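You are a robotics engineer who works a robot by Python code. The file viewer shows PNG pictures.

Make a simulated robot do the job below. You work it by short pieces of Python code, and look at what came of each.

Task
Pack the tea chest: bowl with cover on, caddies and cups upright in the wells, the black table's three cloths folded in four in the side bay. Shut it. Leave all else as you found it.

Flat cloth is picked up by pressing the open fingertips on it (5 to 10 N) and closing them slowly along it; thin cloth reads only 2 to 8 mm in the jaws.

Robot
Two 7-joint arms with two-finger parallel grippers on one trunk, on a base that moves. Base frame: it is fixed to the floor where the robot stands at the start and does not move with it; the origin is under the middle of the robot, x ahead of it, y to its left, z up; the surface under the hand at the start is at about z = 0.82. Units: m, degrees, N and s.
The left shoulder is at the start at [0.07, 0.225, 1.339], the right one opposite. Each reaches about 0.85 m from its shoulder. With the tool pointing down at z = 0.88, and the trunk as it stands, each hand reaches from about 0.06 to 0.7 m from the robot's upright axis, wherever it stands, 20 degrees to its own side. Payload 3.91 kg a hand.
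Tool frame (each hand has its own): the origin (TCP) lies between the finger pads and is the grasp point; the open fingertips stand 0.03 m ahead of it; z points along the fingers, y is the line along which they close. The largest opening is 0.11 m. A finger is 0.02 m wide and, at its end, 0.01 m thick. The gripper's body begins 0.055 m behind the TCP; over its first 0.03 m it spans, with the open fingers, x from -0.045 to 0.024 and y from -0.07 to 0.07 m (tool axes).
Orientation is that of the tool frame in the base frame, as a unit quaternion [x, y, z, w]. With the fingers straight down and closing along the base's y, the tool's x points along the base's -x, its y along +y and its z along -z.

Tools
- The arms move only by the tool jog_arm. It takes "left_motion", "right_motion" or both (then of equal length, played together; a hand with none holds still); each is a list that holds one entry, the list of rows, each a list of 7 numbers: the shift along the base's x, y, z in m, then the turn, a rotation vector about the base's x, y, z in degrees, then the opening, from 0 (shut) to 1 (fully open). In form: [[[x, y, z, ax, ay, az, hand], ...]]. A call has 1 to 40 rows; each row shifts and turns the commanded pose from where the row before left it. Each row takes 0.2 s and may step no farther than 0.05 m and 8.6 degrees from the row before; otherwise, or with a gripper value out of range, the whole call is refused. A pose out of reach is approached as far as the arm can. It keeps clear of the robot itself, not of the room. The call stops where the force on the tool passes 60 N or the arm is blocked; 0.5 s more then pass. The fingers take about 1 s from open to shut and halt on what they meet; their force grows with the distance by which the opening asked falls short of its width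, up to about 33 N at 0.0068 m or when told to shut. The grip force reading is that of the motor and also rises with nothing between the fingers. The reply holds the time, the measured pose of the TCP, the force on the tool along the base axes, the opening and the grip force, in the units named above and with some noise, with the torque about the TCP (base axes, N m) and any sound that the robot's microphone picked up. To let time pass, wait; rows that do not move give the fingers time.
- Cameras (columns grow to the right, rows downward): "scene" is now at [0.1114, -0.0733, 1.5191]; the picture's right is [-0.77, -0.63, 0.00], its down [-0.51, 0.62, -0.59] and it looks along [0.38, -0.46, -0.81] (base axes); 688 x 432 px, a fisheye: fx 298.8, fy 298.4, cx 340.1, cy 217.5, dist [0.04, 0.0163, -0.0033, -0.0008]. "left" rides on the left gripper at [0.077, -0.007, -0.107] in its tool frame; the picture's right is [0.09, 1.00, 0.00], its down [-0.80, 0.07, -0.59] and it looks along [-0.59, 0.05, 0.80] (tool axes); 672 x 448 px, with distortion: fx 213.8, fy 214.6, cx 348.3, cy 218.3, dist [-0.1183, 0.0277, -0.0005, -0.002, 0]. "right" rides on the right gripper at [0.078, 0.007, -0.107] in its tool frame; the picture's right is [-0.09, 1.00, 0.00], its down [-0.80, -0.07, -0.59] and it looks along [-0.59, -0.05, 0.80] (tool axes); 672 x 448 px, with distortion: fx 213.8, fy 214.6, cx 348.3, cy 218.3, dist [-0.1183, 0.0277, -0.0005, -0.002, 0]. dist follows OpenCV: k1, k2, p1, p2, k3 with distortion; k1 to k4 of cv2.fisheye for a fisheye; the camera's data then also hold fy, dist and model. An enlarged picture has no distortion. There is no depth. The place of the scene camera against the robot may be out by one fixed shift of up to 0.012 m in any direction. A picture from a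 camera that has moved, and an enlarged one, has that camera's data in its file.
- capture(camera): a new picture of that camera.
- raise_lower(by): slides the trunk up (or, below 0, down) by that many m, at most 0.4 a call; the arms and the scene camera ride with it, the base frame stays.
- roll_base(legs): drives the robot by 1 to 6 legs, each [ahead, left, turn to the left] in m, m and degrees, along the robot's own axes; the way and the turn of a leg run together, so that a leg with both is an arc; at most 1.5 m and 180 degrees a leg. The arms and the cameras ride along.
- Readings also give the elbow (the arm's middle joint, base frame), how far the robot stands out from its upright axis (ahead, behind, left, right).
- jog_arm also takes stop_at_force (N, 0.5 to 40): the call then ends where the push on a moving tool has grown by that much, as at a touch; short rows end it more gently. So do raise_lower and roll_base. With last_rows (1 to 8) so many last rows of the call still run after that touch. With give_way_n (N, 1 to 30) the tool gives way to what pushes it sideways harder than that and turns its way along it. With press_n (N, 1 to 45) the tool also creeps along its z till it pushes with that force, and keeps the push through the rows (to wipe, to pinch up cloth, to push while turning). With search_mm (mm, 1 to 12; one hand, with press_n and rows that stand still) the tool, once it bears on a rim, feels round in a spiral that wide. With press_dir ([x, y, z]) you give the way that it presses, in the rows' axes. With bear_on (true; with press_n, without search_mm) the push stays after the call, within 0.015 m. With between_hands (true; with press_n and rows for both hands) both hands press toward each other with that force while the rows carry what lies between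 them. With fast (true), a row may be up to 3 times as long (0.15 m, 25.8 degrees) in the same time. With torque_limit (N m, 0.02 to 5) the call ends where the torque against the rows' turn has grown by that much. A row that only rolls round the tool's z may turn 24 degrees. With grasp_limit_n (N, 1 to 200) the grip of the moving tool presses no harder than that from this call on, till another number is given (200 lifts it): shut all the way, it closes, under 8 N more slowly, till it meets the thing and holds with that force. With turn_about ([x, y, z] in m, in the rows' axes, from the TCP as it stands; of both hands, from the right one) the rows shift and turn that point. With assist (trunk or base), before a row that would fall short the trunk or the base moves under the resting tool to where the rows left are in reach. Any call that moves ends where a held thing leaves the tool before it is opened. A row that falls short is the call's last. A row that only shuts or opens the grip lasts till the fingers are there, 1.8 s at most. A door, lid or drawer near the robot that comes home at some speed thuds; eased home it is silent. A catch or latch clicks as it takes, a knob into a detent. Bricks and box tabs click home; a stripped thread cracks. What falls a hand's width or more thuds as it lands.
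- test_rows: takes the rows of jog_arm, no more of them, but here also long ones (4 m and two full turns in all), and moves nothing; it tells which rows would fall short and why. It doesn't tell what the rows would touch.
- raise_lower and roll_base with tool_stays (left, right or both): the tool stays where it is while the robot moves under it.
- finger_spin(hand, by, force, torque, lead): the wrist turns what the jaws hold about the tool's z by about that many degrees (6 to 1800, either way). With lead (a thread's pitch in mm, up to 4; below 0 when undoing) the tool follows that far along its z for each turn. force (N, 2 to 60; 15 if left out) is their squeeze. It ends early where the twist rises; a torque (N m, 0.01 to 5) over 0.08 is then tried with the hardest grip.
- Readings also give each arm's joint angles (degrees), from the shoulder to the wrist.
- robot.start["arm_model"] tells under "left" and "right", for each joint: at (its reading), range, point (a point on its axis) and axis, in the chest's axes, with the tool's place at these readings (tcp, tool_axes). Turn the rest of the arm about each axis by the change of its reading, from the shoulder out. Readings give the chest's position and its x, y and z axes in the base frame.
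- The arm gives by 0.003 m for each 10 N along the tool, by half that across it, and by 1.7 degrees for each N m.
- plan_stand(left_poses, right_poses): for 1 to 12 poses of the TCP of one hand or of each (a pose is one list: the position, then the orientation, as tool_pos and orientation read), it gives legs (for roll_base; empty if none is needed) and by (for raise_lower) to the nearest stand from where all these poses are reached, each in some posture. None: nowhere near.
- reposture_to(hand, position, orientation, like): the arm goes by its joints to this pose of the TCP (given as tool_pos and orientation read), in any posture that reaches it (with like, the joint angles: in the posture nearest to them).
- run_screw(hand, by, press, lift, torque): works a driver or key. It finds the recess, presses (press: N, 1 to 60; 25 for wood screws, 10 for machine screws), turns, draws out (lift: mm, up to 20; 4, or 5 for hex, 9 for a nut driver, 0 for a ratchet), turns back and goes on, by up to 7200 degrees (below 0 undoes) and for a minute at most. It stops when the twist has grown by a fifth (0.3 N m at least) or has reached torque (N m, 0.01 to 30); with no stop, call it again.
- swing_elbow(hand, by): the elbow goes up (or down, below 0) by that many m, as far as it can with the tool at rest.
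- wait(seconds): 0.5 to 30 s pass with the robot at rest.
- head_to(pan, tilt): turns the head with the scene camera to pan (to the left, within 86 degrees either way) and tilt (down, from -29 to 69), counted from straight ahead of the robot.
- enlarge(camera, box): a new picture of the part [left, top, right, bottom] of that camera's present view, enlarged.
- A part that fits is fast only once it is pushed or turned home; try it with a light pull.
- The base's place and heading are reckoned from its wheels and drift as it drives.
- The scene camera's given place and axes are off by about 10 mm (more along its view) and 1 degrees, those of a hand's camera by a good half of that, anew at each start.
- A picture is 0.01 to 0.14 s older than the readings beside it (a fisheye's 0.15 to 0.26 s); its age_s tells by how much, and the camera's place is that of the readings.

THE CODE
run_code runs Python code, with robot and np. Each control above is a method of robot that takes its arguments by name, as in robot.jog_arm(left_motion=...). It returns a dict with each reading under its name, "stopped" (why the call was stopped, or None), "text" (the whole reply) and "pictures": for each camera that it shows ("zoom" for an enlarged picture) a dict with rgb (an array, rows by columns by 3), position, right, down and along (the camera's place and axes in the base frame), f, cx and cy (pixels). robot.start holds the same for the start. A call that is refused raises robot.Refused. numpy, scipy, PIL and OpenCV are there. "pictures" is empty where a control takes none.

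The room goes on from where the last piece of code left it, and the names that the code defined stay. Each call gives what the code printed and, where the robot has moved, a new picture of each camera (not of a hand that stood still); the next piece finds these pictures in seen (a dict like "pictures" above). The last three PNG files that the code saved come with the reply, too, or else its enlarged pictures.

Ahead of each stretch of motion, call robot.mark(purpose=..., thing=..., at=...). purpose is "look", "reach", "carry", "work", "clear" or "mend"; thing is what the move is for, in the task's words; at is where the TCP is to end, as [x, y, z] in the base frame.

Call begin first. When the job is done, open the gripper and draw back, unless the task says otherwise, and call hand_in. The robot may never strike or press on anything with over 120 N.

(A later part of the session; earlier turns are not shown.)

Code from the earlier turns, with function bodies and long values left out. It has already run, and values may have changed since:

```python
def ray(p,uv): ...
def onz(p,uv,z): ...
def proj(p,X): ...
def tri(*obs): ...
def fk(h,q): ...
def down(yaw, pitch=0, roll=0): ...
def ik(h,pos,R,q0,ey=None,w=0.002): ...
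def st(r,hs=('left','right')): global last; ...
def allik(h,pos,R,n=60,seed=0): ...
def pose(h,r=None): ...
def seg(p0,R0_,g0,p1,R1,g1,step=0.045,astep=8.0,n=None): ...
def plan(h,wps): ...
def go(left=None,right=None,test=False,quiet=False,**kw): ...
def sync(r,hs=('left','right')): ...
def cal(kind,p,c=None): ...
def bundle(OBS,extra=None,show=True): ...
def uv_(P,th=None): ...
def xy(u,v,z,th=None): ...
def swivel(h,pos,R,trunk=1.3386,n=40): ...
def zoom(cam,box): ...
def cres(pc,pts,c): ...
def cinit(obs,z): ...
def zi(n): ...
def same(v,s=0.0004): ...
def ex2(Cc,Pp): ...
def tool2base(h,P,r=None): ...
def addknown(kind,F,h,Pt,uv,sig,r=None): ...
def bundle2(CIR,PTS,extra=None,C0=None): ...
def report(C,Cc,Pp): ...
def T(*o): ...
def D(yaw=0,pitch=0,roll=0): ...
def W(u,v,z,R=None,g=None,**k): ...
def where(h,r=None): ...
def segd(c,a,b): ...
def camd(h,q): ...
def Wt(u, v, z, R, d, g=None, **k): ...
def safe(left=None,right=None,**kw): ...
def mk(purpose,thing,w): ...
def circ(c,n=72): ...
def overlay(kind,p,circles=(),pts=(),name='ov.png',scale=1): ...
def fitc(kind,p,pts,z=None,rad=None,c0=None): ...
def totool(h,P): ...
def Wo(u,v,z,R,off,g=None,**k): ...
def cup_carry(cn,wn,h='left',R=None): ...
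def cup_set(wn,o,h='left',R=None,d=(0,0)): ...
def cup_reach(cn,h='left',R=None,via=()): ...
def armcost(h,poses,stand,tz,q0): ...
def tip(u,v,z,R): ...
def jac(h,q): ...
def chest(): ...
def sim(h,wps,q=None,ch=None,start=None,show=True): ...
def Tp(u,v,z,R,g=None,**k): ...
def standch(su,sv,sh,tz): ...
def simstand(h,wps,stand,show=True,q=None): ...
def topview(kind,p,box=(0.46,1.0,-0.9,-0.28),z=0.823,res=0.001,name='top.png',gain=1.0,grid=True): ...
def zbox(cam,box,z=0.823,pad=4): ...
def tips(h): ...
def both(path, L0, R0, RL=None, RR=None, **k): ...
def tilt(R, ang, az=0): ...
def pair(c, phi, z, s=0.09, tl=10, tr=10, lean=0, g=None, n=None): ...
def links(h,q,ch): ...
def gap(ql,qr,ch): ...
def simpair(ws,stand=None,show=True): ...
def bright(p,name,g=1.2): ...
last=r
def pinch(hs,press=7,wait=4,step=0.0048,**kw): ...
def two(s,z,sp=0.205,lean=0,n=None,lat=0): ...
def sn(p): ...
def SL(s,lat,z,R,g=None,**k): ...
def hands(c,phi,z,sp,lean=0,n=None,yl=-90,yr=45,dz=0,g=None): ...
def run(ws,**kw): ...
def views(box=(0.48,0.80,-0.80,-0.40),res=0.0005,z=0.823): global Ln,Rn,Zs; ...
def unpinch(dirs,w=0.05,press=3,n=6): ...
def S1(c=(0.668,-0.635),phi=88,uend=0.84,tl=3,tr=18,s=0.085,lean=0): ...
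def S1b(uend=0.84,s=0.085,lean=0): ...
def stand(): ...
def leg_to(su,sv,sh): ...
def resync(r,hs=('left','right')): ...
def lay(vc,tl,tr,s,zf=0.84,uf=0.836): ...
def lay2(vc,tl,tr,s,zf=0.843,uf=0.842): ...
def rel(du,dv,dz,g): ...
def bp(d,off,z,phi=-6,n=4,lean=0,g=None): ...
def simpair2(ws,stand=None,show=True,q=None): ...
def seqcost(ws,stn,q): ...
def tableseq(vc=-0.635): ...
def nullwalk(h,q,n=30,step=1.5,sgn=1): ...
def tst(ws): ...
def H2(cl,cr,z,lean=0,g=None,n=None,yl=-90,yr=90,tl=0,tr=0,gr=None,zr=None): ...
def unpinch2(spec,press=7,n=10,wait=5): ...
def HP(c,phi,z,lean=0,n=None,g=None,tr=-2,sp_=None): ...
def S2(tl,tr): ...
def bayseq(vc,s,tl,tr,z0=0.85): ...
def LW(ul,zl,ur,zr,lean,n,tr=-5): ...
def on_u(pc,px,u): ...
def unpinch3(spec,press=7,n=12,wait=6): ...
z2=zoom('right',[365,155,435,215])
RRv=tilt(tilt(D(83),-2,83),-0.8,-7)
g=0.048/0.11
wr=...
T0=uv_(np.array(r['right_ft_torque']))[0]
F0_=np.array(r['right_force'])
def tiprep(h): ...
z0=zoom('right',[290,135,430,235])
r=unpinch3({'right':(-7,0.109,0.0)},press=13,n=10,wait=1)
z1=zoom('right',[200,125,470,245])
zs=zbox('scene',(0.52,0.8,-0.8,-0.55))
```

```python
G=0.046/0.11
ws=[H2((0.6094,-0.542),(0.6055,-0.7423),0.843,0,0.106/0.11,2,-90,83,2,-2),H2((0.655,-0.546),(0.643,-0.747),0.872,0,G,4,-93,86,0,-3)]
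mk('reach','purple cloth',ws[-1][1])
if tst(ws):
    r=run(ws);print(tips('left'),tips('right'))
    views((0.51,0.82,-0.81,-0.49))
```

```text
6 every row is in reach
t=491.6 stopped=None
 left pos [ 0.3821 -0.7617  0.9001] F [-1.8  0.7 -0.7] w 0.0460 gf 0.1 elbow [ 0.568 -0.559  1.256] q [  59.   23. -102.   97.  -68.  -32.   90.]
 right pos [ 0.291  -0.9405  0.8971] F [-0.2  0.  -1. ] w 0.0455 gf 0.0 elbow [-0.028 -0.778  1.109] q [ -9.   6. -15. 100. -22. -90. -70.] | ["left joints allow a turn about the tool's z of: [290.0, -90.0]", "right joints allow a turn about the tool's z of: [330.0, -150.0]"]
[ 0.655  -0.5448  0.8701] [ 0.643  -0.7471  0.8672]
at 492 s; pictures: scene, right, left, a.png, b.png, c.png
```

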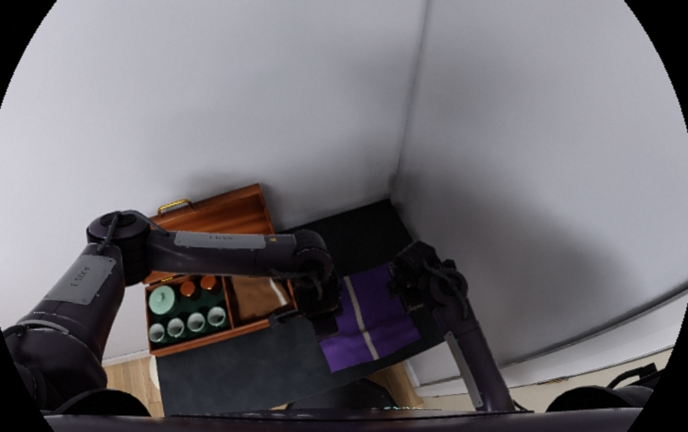

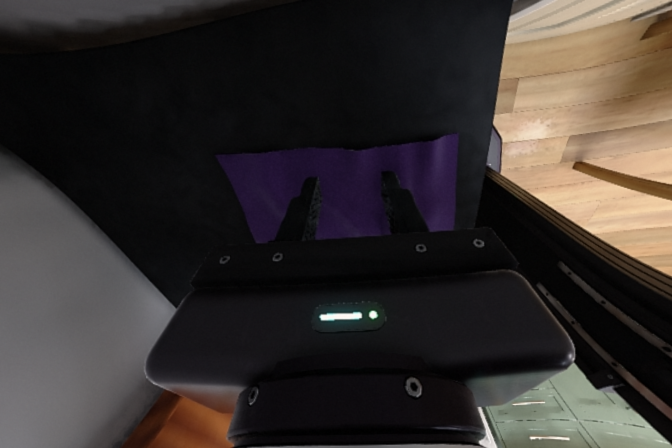

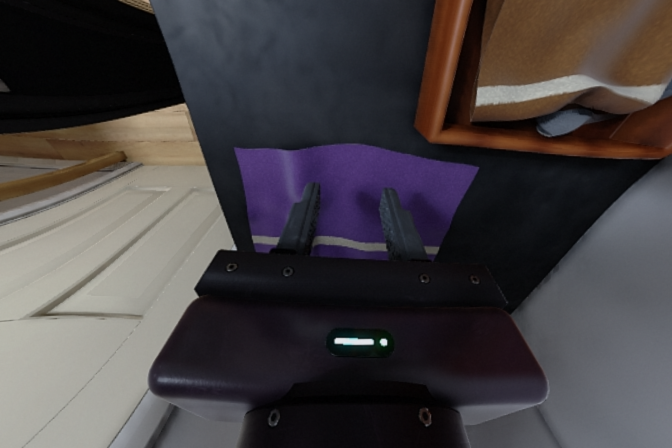

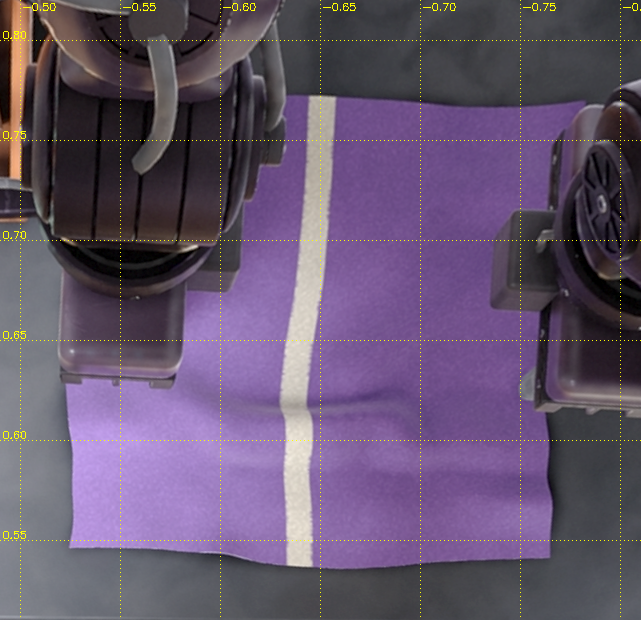

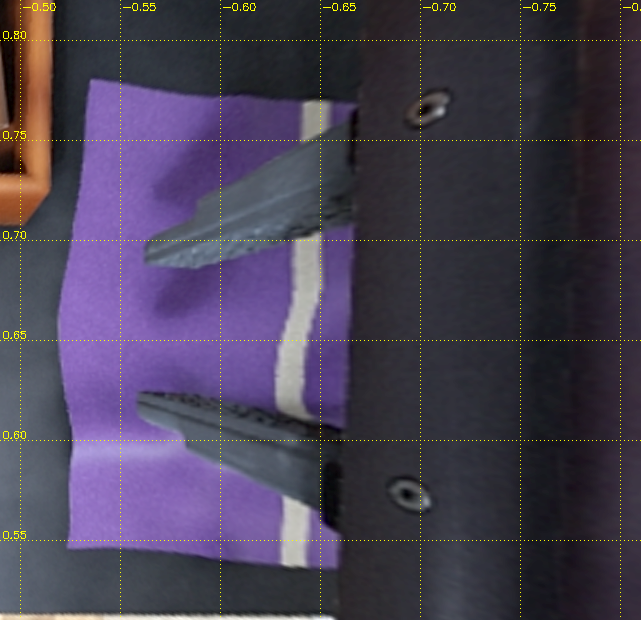

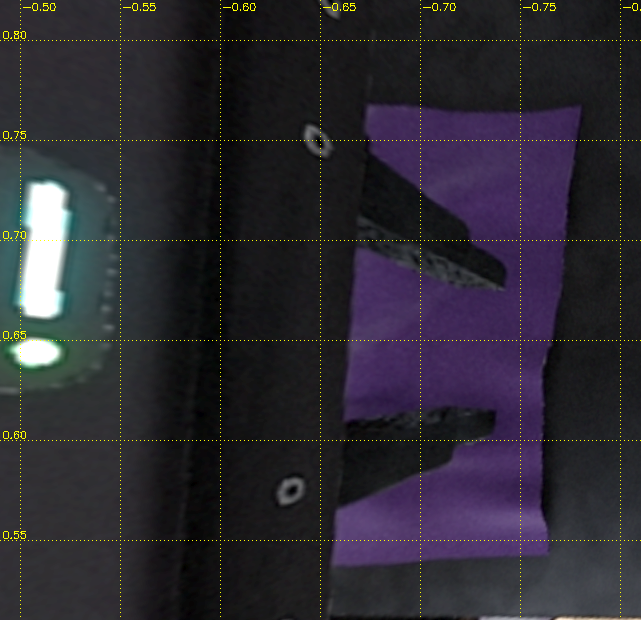

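```python
cl,cr=(0.6625,-0.542),(0.650,-0.745)
w=H2(cl,cr,0.8275,0,G,4,-94,85,0,-3)
r=run([w]);print(tips('left'),tips('right'))
mk('work','purple cloth',w[1])
r=pinch(('left','right'),press=8,wait=4,press_dir=[0,0,-1])
sp=float(np.linalg.norm(tips('left')[:2]-tips('right')[:2]))-0.0005;print(sp)
ws=[HP((0.665,-0.643),3,0.875,0,3),HP((0.725,-0.642),1,0.92,3,4),HP((0.785,-0.642),0,0.944,6,3)]
if min(r['left_width'],r['right_width'])>0.0012 and max(r['left_width'],r['right_width'])<0.005 and tst(ws):
    r=run(ws);print(tips('left'),tips('right'))
    zs=zbox('scene',(0.72,0.86,-0.78,-0.50),z=0.88);zl=zoom('left',[270,90,430,240]);zr=zoom('right',[270,90,430,240])
    bright(zs,'a.png',1.2);bright(zl,'b.png',1.2);bright(zr,'c.png',1.2)
```

```text
t=492.8 stopped=None
 left pos [ 0.3904 -0.7608  0.8556] F [-0.8  0.6  2.1] w 0.0460 gf 0.1 elbow [ 0.56  -0.56   1.244] q [  56.   22. -106.   90.  -60.  -31.   82.]
 right pos [ 0.2979 -0.942   0.8524] F [0.9 0.8 1.6] w 0.0455 gf 0.0 elbow [-0.022 -0.796  1.108] q [ -6.   8. -18.  91. -20. -83. -67.] | ["left joints allow a turn about the tool's z of: [280.0, -270.0]", "right joints allow a turn about the tool's z of: [170.0, -230.0]"]
[ 0.6622 -0.5406  0.8256] [ 0.6498 -0.7457  0.8225]
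t=501.4 stopped=None
 left pos [ 0.3901 -0.7611  0.8517] F [-1.3  0.1  6.2] w 0.0030 gf 4.9 elbow [ 0.558 -0.559  1.241] q [  56.   21. -106.   89.  -60.  -31.   81.]
 right pos [ 0.2984 -0.9415  0.8516] F [ 0.6 -0.1  7.2] w 0.0030 gf 7.2 elbow [-0.022 -0.796  1.108] q [ -6.   8. -18.  91. -20. -83. -67.] | ["left joints allow a turn about the tool's z of: [280.0, -270.0]", "right joints allow a turn about the tool's z of: [170.0, -230.0]"]
left tips [ 0.6621 -0.5411  0.8217]
right tips [ 0.6502 -0.7449  0.8216]
0.20361654940207738
10 every row is in reach
t=504.0 stopped=None
 left pos [ 0.5007 -0.807   0.9711] F [-0.3 -0.2 -0.8] w 0.0030 gf 4.8 elbow [ 0.599 -0.547  1.31 ] q [ 69.  29. -96.  95. -74. -26.  86.]
 right pos [ 0.4182 -0.9931  0.9712] F [-0.1 -0.6  0.9] w 0.0027 gf 7.2 elbow [ 0.084 -0.82   1.119] q [ 12.  -3. -13.  88. -24. -94. -73.] | ["left joints allow a turn about the tool's z of: [280.0, -90.0]", "right joints allow a turn about the tool's z of: [330.0, -150.0]"]
[ 0.7851 -0.539   0.9413] [ 0.7839 -0.7436  0.9414]
at 505 s; pictures: scene, right, left, a.png, b.png, c.png
```

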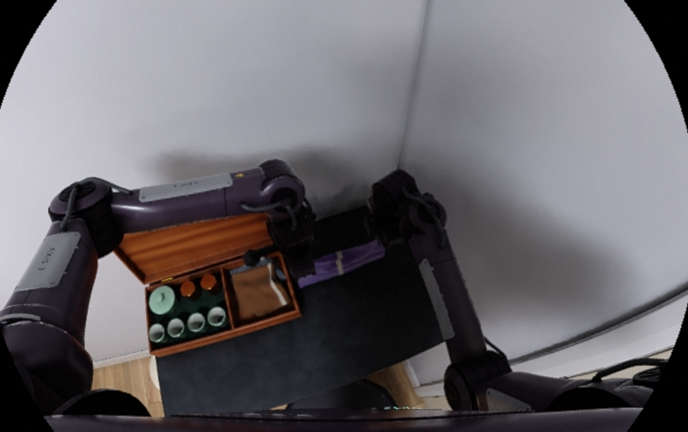

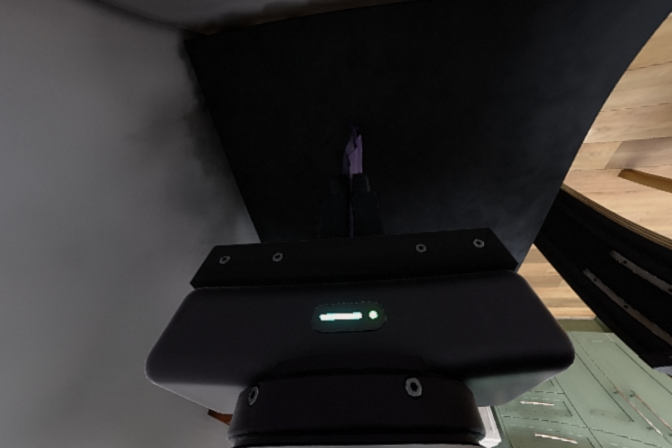

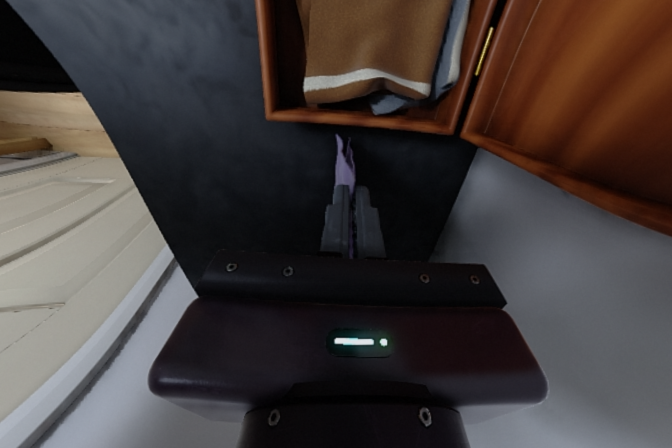

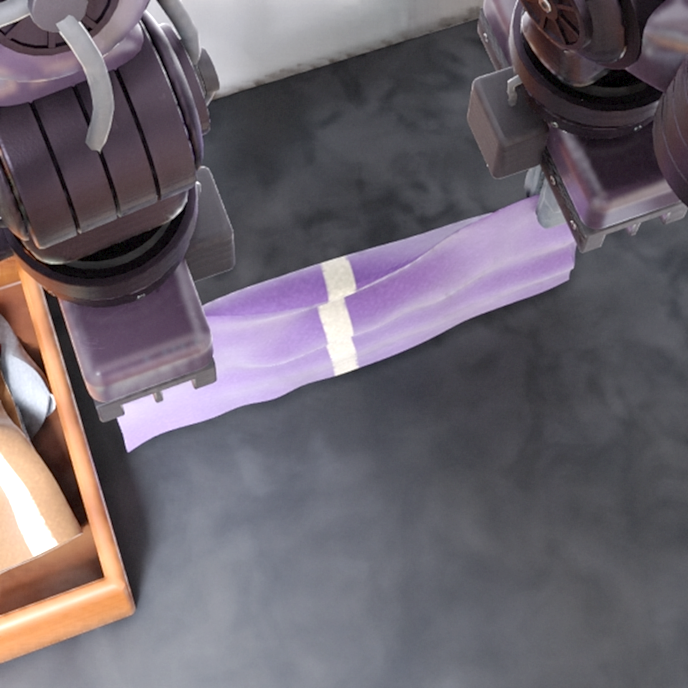

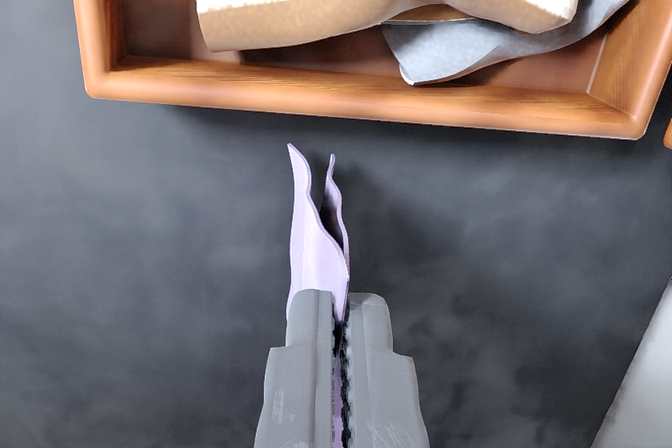

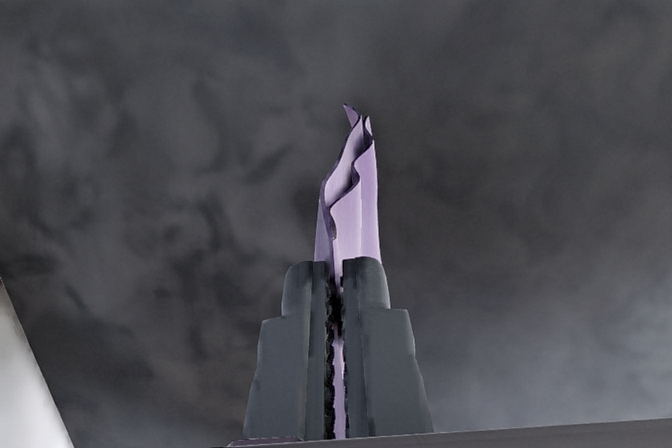

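```python
V=-0.642
ws=[HP((0.74,V),0,0.917,6,3),HP((0.69,V),0,0.888,7,4),HP((0.652,V),0,0.857,8,3),HP((0.624,V),0,0.831,8,3)]
rel_=[HP((0.606,V),0,0.831,8,3,g=0.04/0.11),HP((0.598,V),0,0.885,5,3,g=0.04/0.11)]
mk('work','purple cloth',ws[-1][1])
if tst(ws+rel_):
    r=run(ws);print(tips('left'),tips('right'))
    mk('clear','purple cloth',rel_[-1][1])
    r=run(rel_)
    zl=zoom('left',[340,135,480,265]);zr=zoom('right',[220,125,370,250]);zs=zbox('scene',(0.59,0.75,-0.79,-0.58))
    bright(zl,'a.png',1.2);bright(zr,'b.png',1.3);topview('scene',zs,(0.56,0.78,-0.8,-0.5),0.824,0.0004,'c.png',1.2)
```

```text
19 every row is in reach
t=508.4 stopped=None
 left pos [ 0.3516 -0.7429  0.8576] F [ 0.4  1.3 -0.4] w 0.0030 gf 4.3 elbow [ 0.544 -0.568  1.229] q [  54.   18. -110.   96.  -62.  -45.   96.]
 right pos [ 0.2695 -0.9291  0.8572] F [ 2.5 -0.1  0.9] w 0.0027 gf 7.6 elbow [-0.079 -0.788  1.121] q [-15.  15. -18. 101. -22. -73. -66.] | ["left joints allow a turn about the tool's z of: [290.0, -270.0]", "right joints allow a turn about the tool's z of: [120.0, -220.0]"]
[ 0.6237 -0.5399  0.8279] [ 0.623  -0.7446  0.8275]
t=510.1 stopped=None
 left pos [ 0.3298 -0.733   0.9122] F [ 0.3  0.4 -1.1] w 0.0405 gf 0.1 elbow [ 0.551 -0.575  1.243] q [  56.   18. -106.  105.  -74.  -42.  108.]
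 right pos [ 0.2463 -0.9194  0.9114] F [ 1.2 -0.3 -1.8] w 0.0398 gf 0.1 elbow [-0.081 -0.743  1.124] q [-21.   8. -10. 113. -27. -84. -70.] | ["left joints allow a turn about the tool's z of: [310.0, -70.0]", "right joints allow a turn about the tool's z of: [340.0, -160.0]"]
at 510 s; pictures: scene, right, left, a.png, b.png, c.png
```

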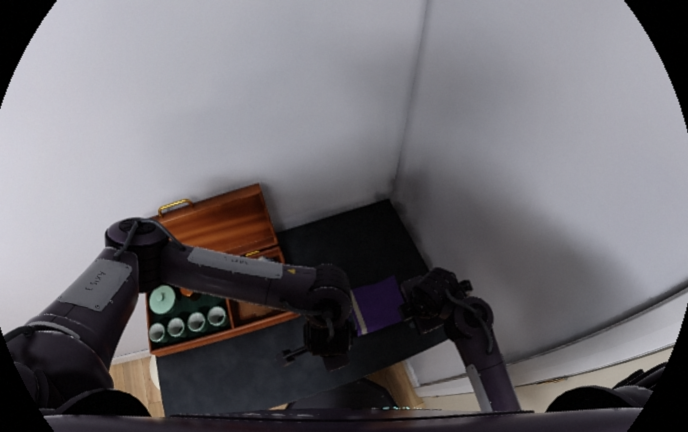

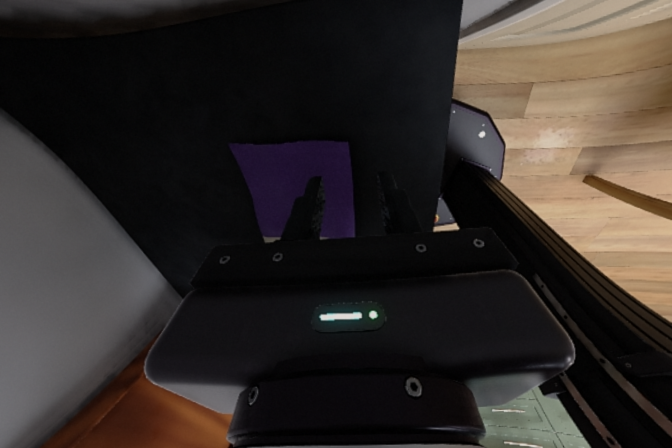

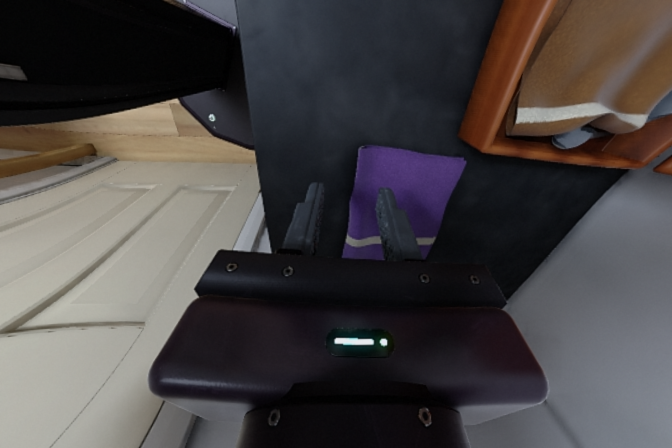

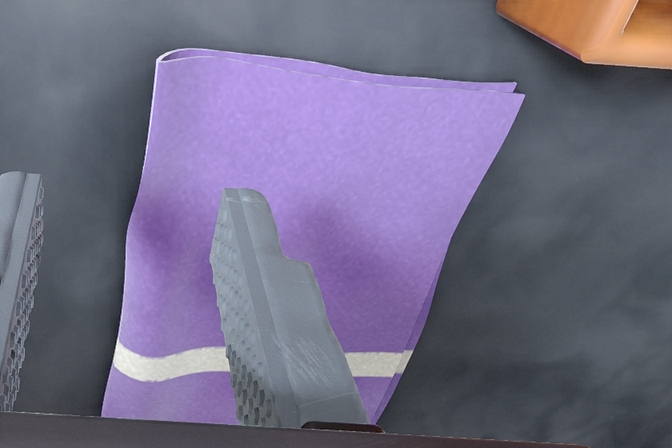

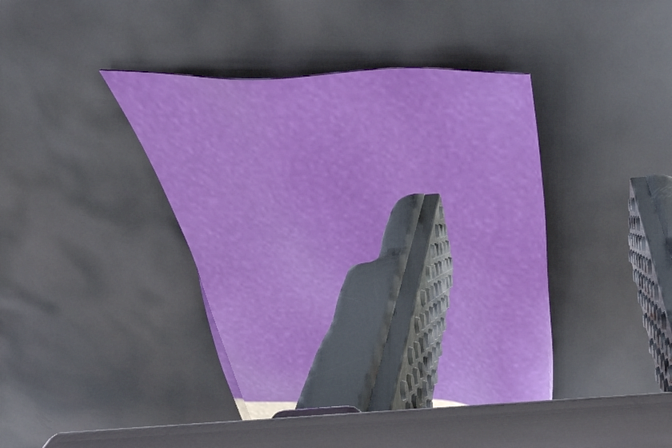

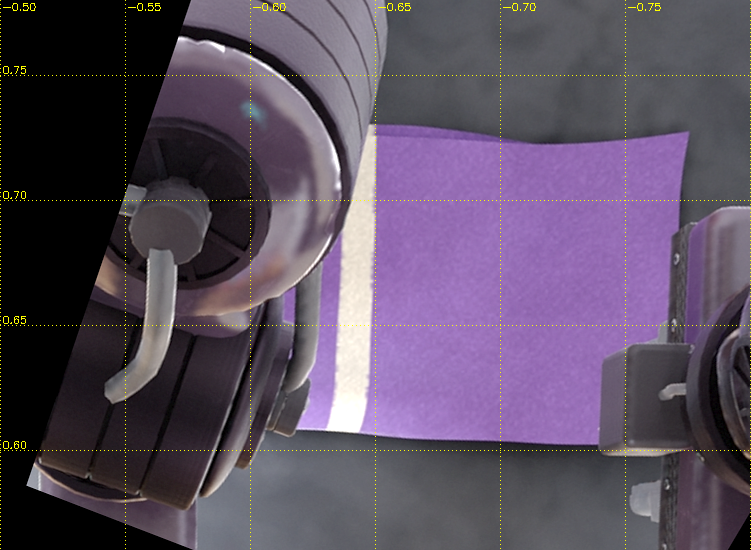

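```python
print(tips('left'),tips('right'))
print(stand())
```

```text
[ 0.5982 -0.5396  0.8823] [ 0.5963 -0.7449  0.8815]
(np.float64(0.3346), np.float64(-0.4754), -20.8)
at 510 s; pictures: none, as the robot has not moved
```

```python
views(box=(0.54,0.80,-0.82,-0.46),res=0.0004,z=0.824)
```

```text
at 510 s; pictures: a.png, b.png, c.png
```

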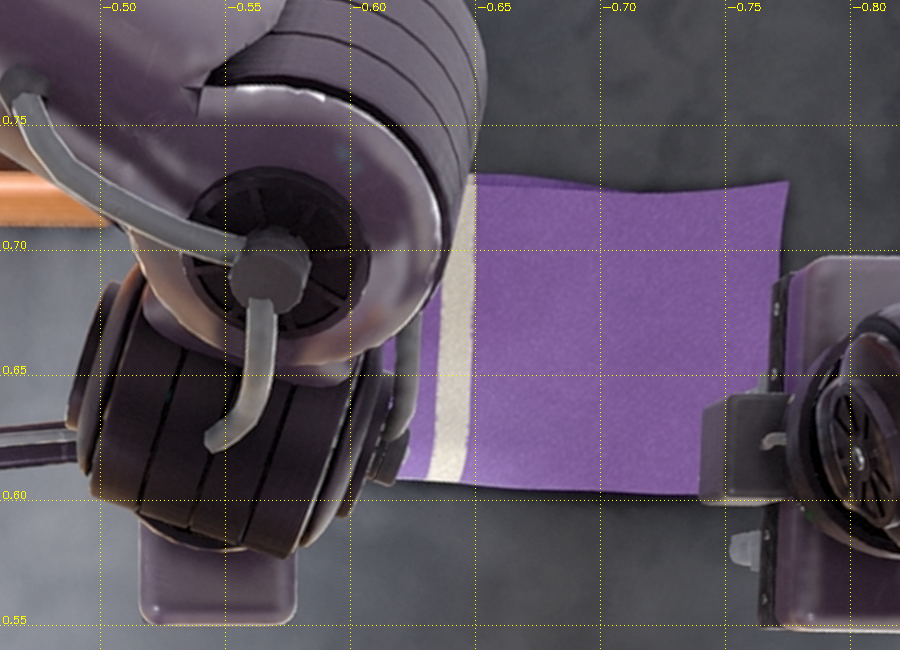

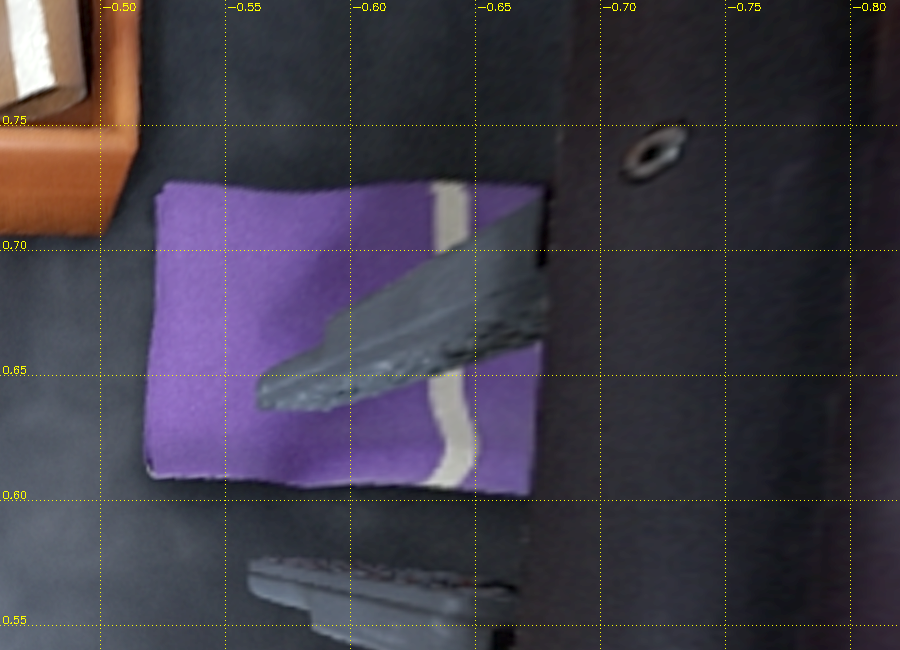

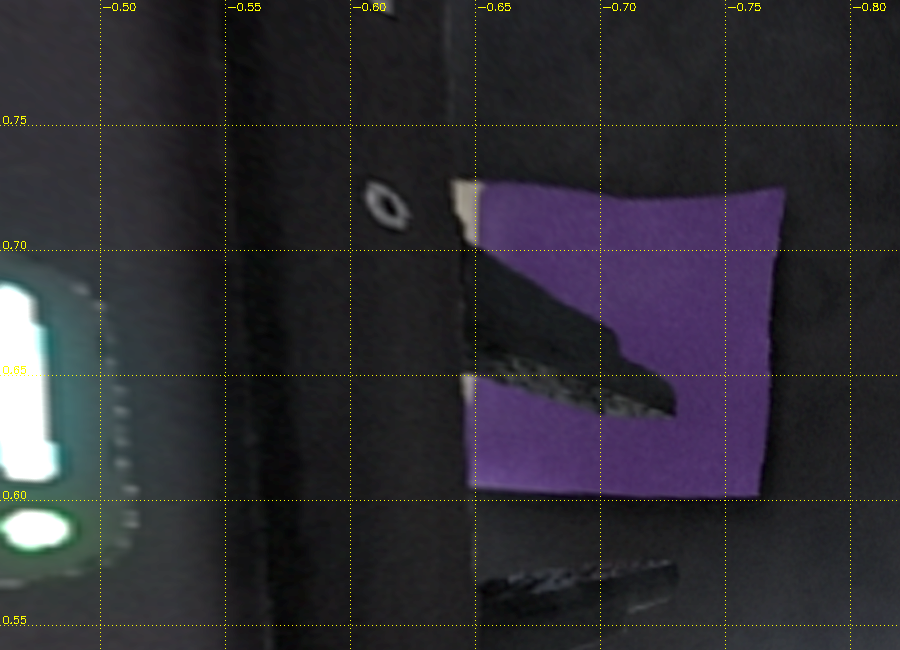

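```python
c=(0.668,-0.6468);s=0.068;G=0.06/0.11;PH=93;tl,tr=15,11
a,b=S2(tl,tr)
if tst(a):
    mk('reach','purple cloth',a[-1][0])
    r=run(a)
    print(tips('left'),tips('right'))
    views(box=(0.54,0.80,-0.82,-0.46),res=0.0004,z=0.824)
```

```text
17 every row is in reach
t=514.5 stopped=None
 left pos [ 0.3905 -0.8788  0.8545] F [ 0.  -0.4  1.6] w 0.0595 gf 0.0 elbow [ 0.492 -0.676  1.28 ] q [  66.   -4. -119.   53.  -57.   11.  -10.]
 right pos [ 0.3166 -0.8424  0.8553] F [-1.6 -0.2  2.7] w 0.0597 gf 0.1 elbow [-0.057 -0.744  1.117] q [-17.   7. -35.  99.  21. -70.  -4.] | ["left joints allow a turn about the tool's z of: [180.0, -240.0]", "right joints allow a turn about the tool's z of: [50.0, -330.0]"]
[ 0.702  -0.6486  0.8255] [ 0.633  -0.6453  0.8258]
at 515 s; pictures: scene, right, left, a.png, b.png, c.png
```

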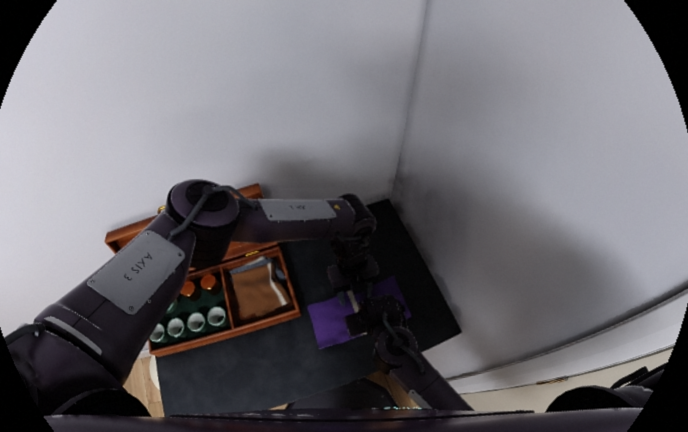

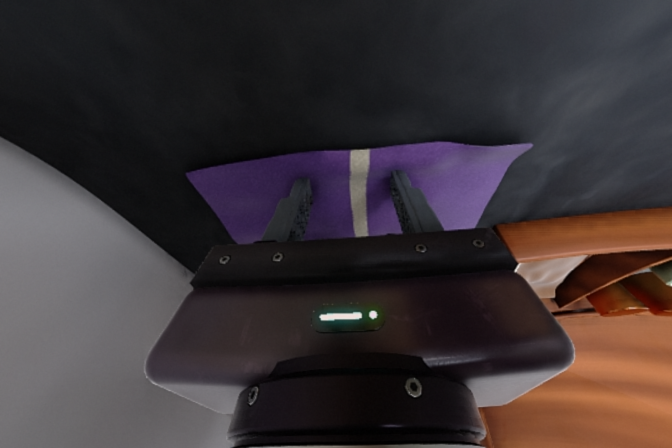

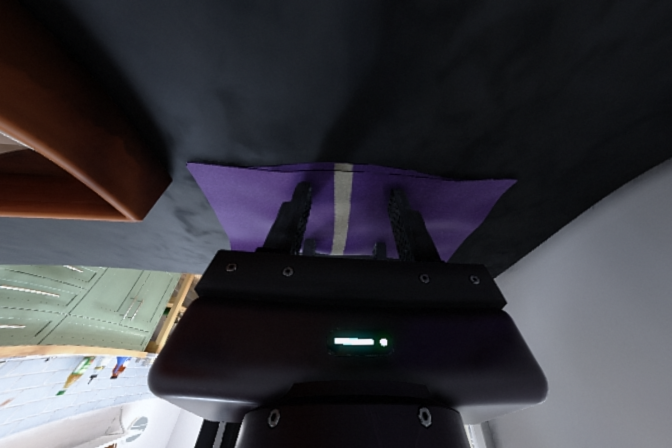

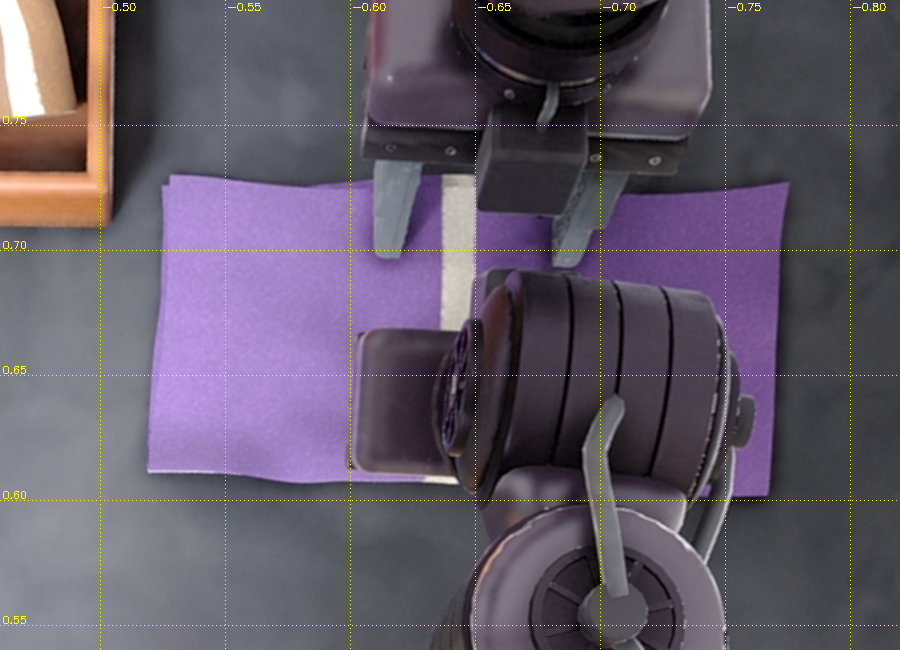

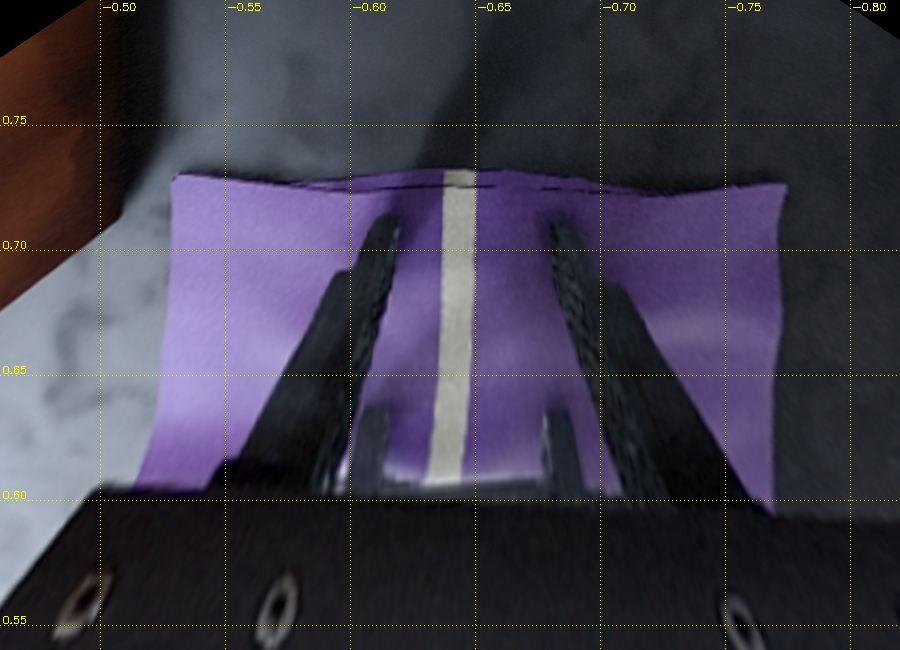

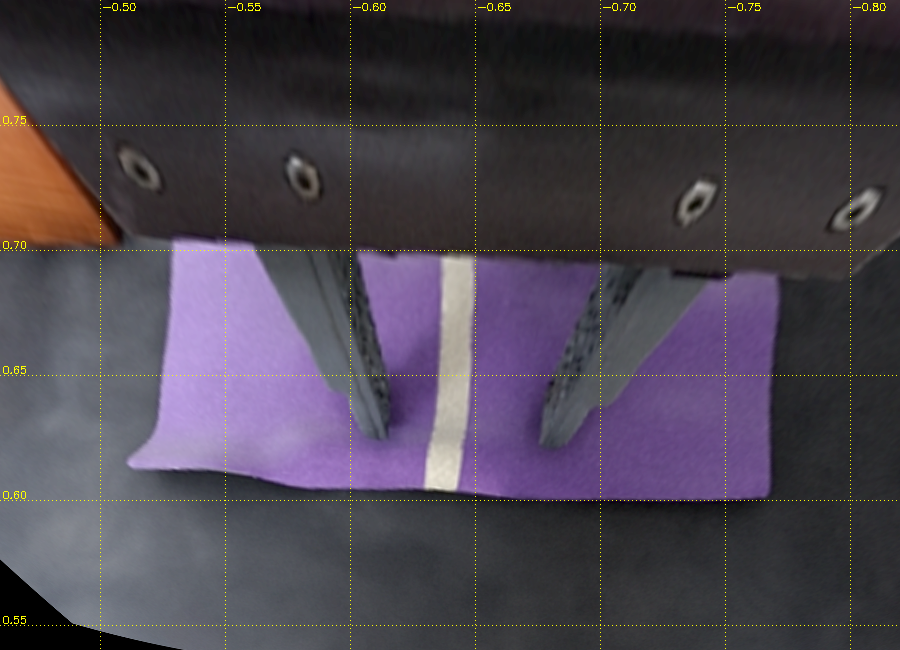

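```python
mk('work','purple cloth',a[-1][0])
r=pinch(('left','right'),press=7,wait=4,press_dir=[0,0,-1])
zl=zoom('left',[200,110,500,290]);zr=zoom('right',[200,110,500,290])
bright(zl,'a.png',1.5);bright(zr,'b.png',1.5)
```

```text
t=525.7 stopped=None
 left pos [ 0.3899 -0.8787  0.8541] F [-2.3 -0.7  7.2] w 0.0073 gf 12.3 elbow [ 0.491 -0.676  1.279] q [  66.   -4. -119.   52.  -57.   11.  -10.]
 right pos [ 0.3179 -0.8425  0.854 ] F [ 3.4 -0.6  7.2] w 0.0032 gf 32.9 elbow [-0.056 -0.743  1.117] q [-17.   6. -34.  99.  20. -69.  -4.] | ["left joints allow a turn about the tool's z of: [180.0, -240.0]", "right joints allow a turn about the tool's z of: [50.0, -330.0]"]
left tips [ 0.7013 -0.6488  0.8251]
right tips [ 0.6345 -0.6448  0.8246]
at 526 s; pictures: scene, right, left, a.png, b.png
```

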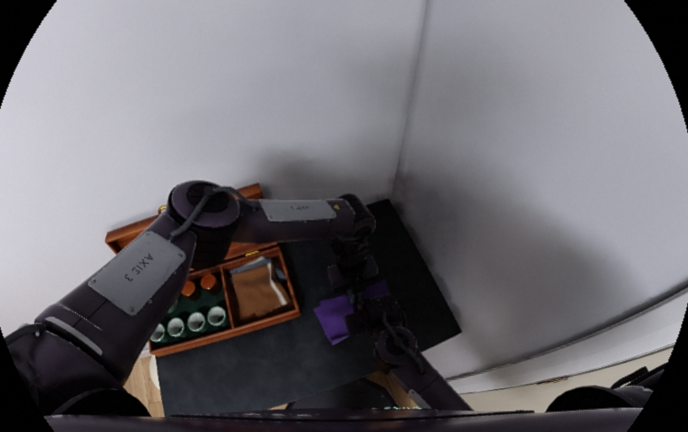

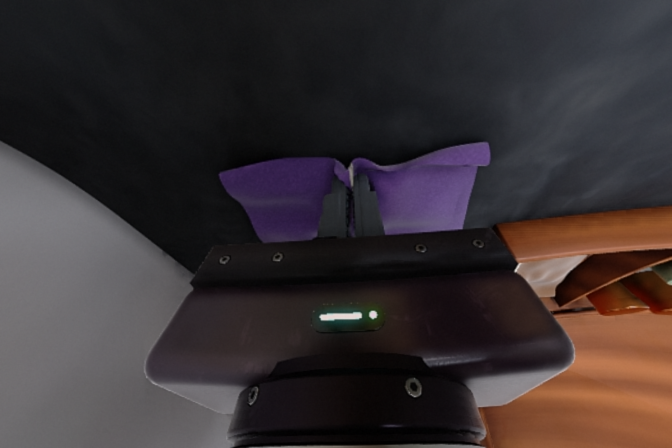

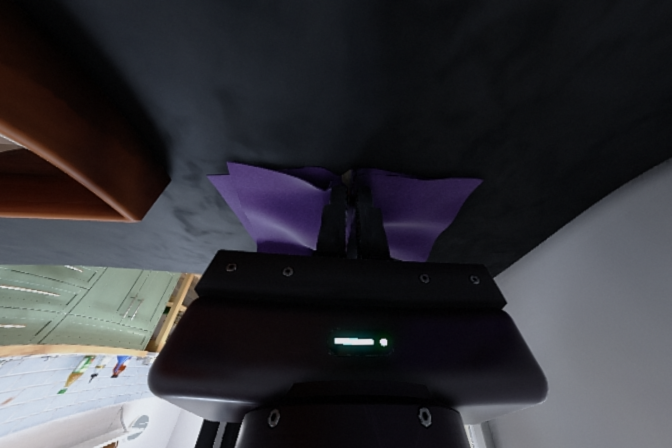

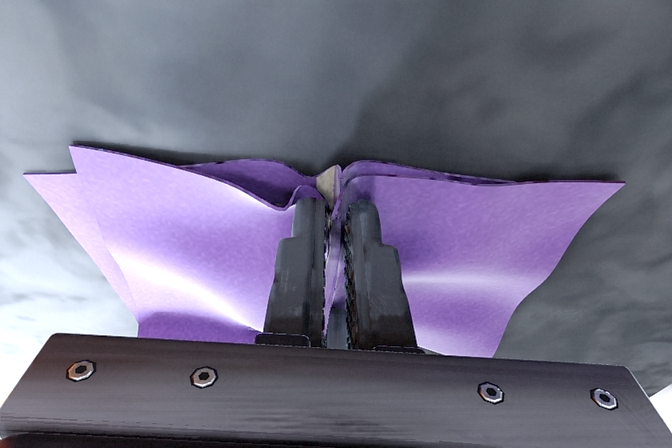

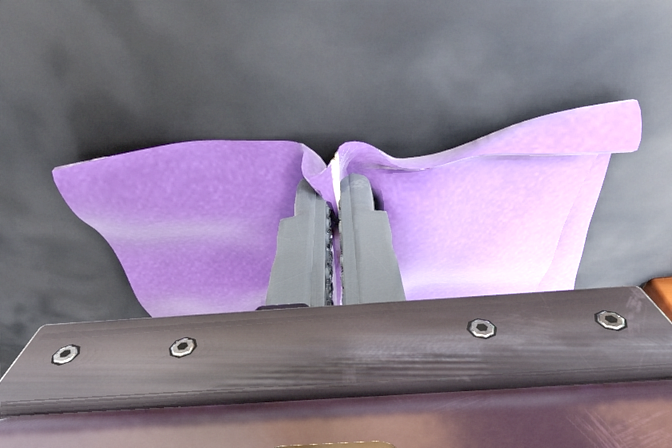

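```python
r=robot.wait(seconds=0.8);st(r)
zl=zoom('left',[290,140,410,230]);bright(zl,'a.png',1.8)
Zs=zbox('scene',(0.54,0.80,-0.82,-0.46));topview('scene',Zs,name='b.png',res=0.0004,box=(0.54,0.80,-0.82,-0.46),z=0.824)
```

```text
t=526.5 stopped=None
 left pos [ 0.3899 -0.8787  0.8541] F [-2.4 -0.8  7.2] w 0.0073 gf 12.0 elbow [ 0.491 -0.676  1.279] q [  66.   -4. -119.   52.  -57.   11.  -10.]
 right pos [ 0.3179 -0.8425  0.854 ] F [ 3.4 -0.7  7.2] w 0.0032 gf 32.2 elbow [-0.056 -0.743  1.117] q [-17.   6. -34.  99.  20. -69.  -4.] | []
at 527 s; pictures: scene, a.png, b.png
```

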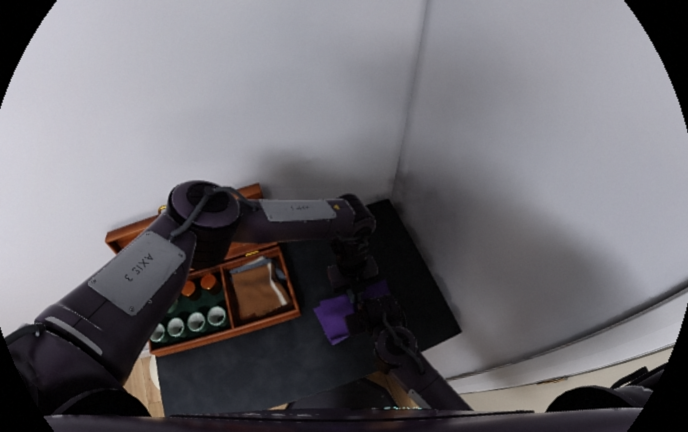

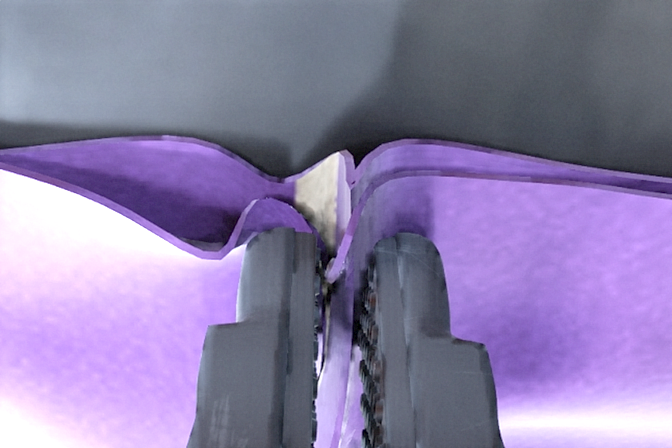

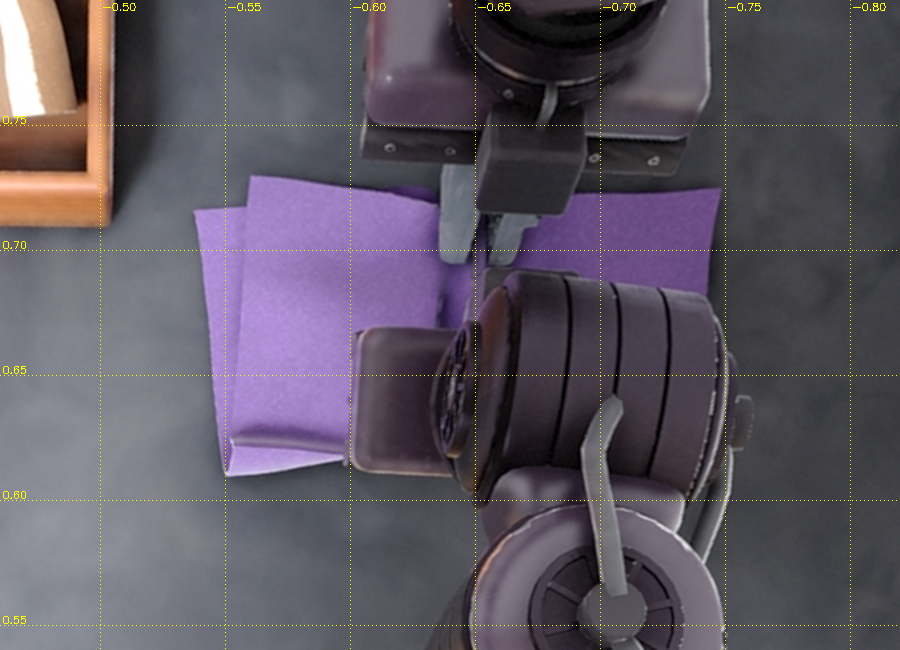

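```python
w=[pair(c,PH,0.827,0.067,tl,tr,g=0.0,n=3),pair(c,PH,0.86,0.067,tl,tr,g=0.0,n=4)]
mk('work','purple cloth',w[-1][0])
r=run(w)
zl=zoom('left',[200,110,500,290]);zr=zoom('right',[200,110,500,290])
bright(zl,'a.png',1.6);bright(zr,'b.png',1.5)
Zs=zbox('scene',(0.54,0.80,-0.82,-0.46));topview('scene',Zs,name='c.png',res=0.0004,box=(0.54,0.80,-0.82,-0.46),z=0.824)
```

```text
t=528.4 stopped=None
 left pos [ 0.3909 -0.8773  0.8869] F [-3.9  1.  -3. ] w 0.0067 gf 10.9 elbow [ 0.512 -0.67   1.298] q [  70.   -0. -116.   61.  -60.    9.   -8.]
 right pos [ 0.3168 -0.8426  0.8876] F [ 2.2 -1.4 -0.2] w 0.0030 gf 33.3 elbow [-0.064 -0.762  1.117] q [-16.  10. -39. 105.  25. -75.  -3.] | ["left joints allow a turn about the tool's z of: [190.0, -210.0]", "right joints allow a turn about the tool's z of: [70.0, -340.0]"]
at 528 s; pictures: scene, right, left, a.png, b.png, c.png
```

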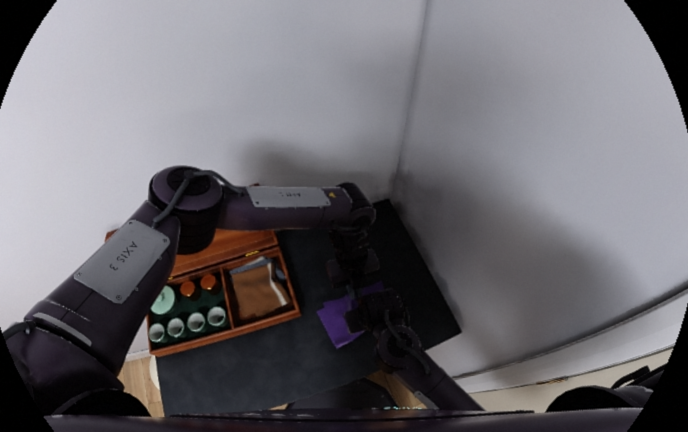

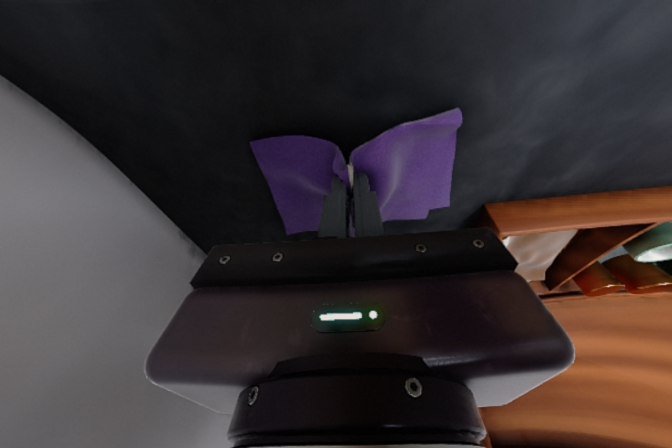

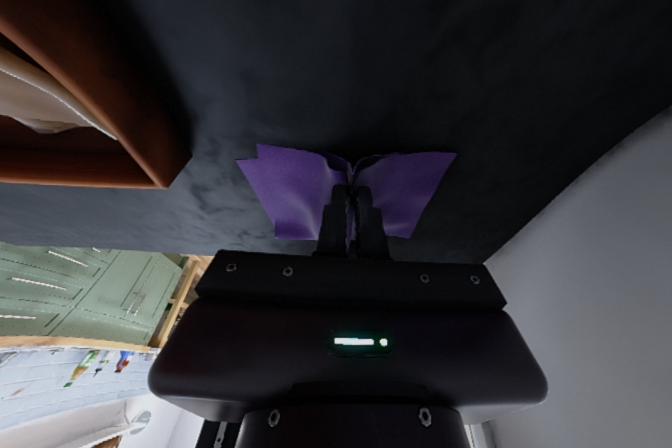

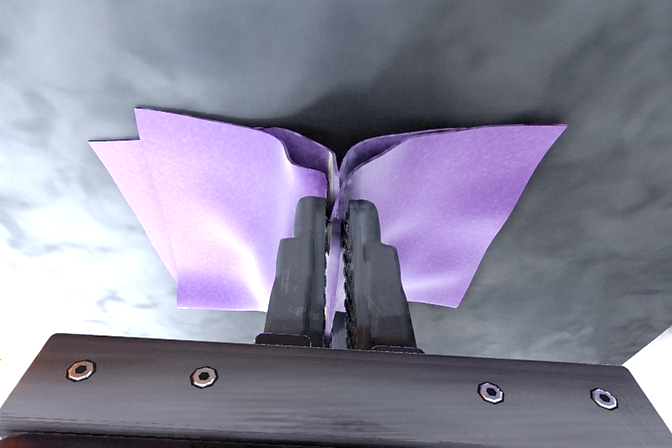

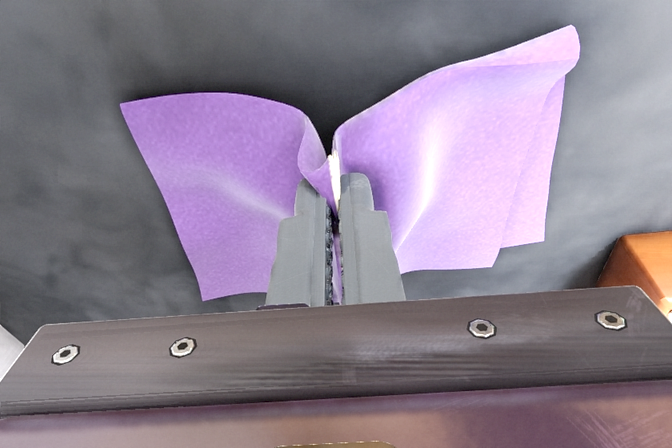

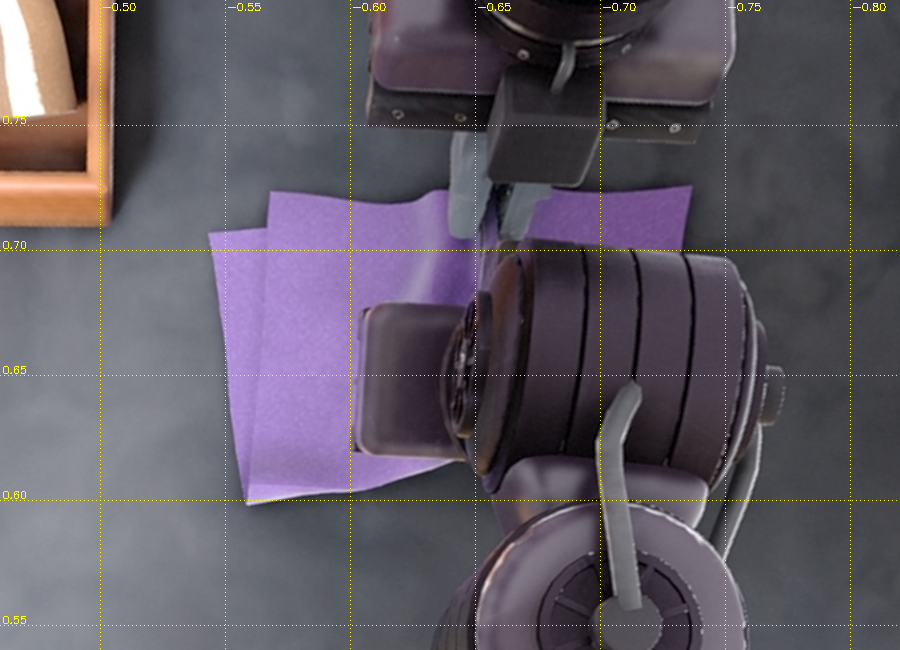

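```python
zl=zoom('left',[290,135,410,225]);bright(zl,'a.png',2.0)
print(tips('left'),tips('right'))
```

```text
[ 0.7017 -0.647   0.8579] [ 0.6333 -0.6457  0.8581]
at 528 s; pictures: a.png
```

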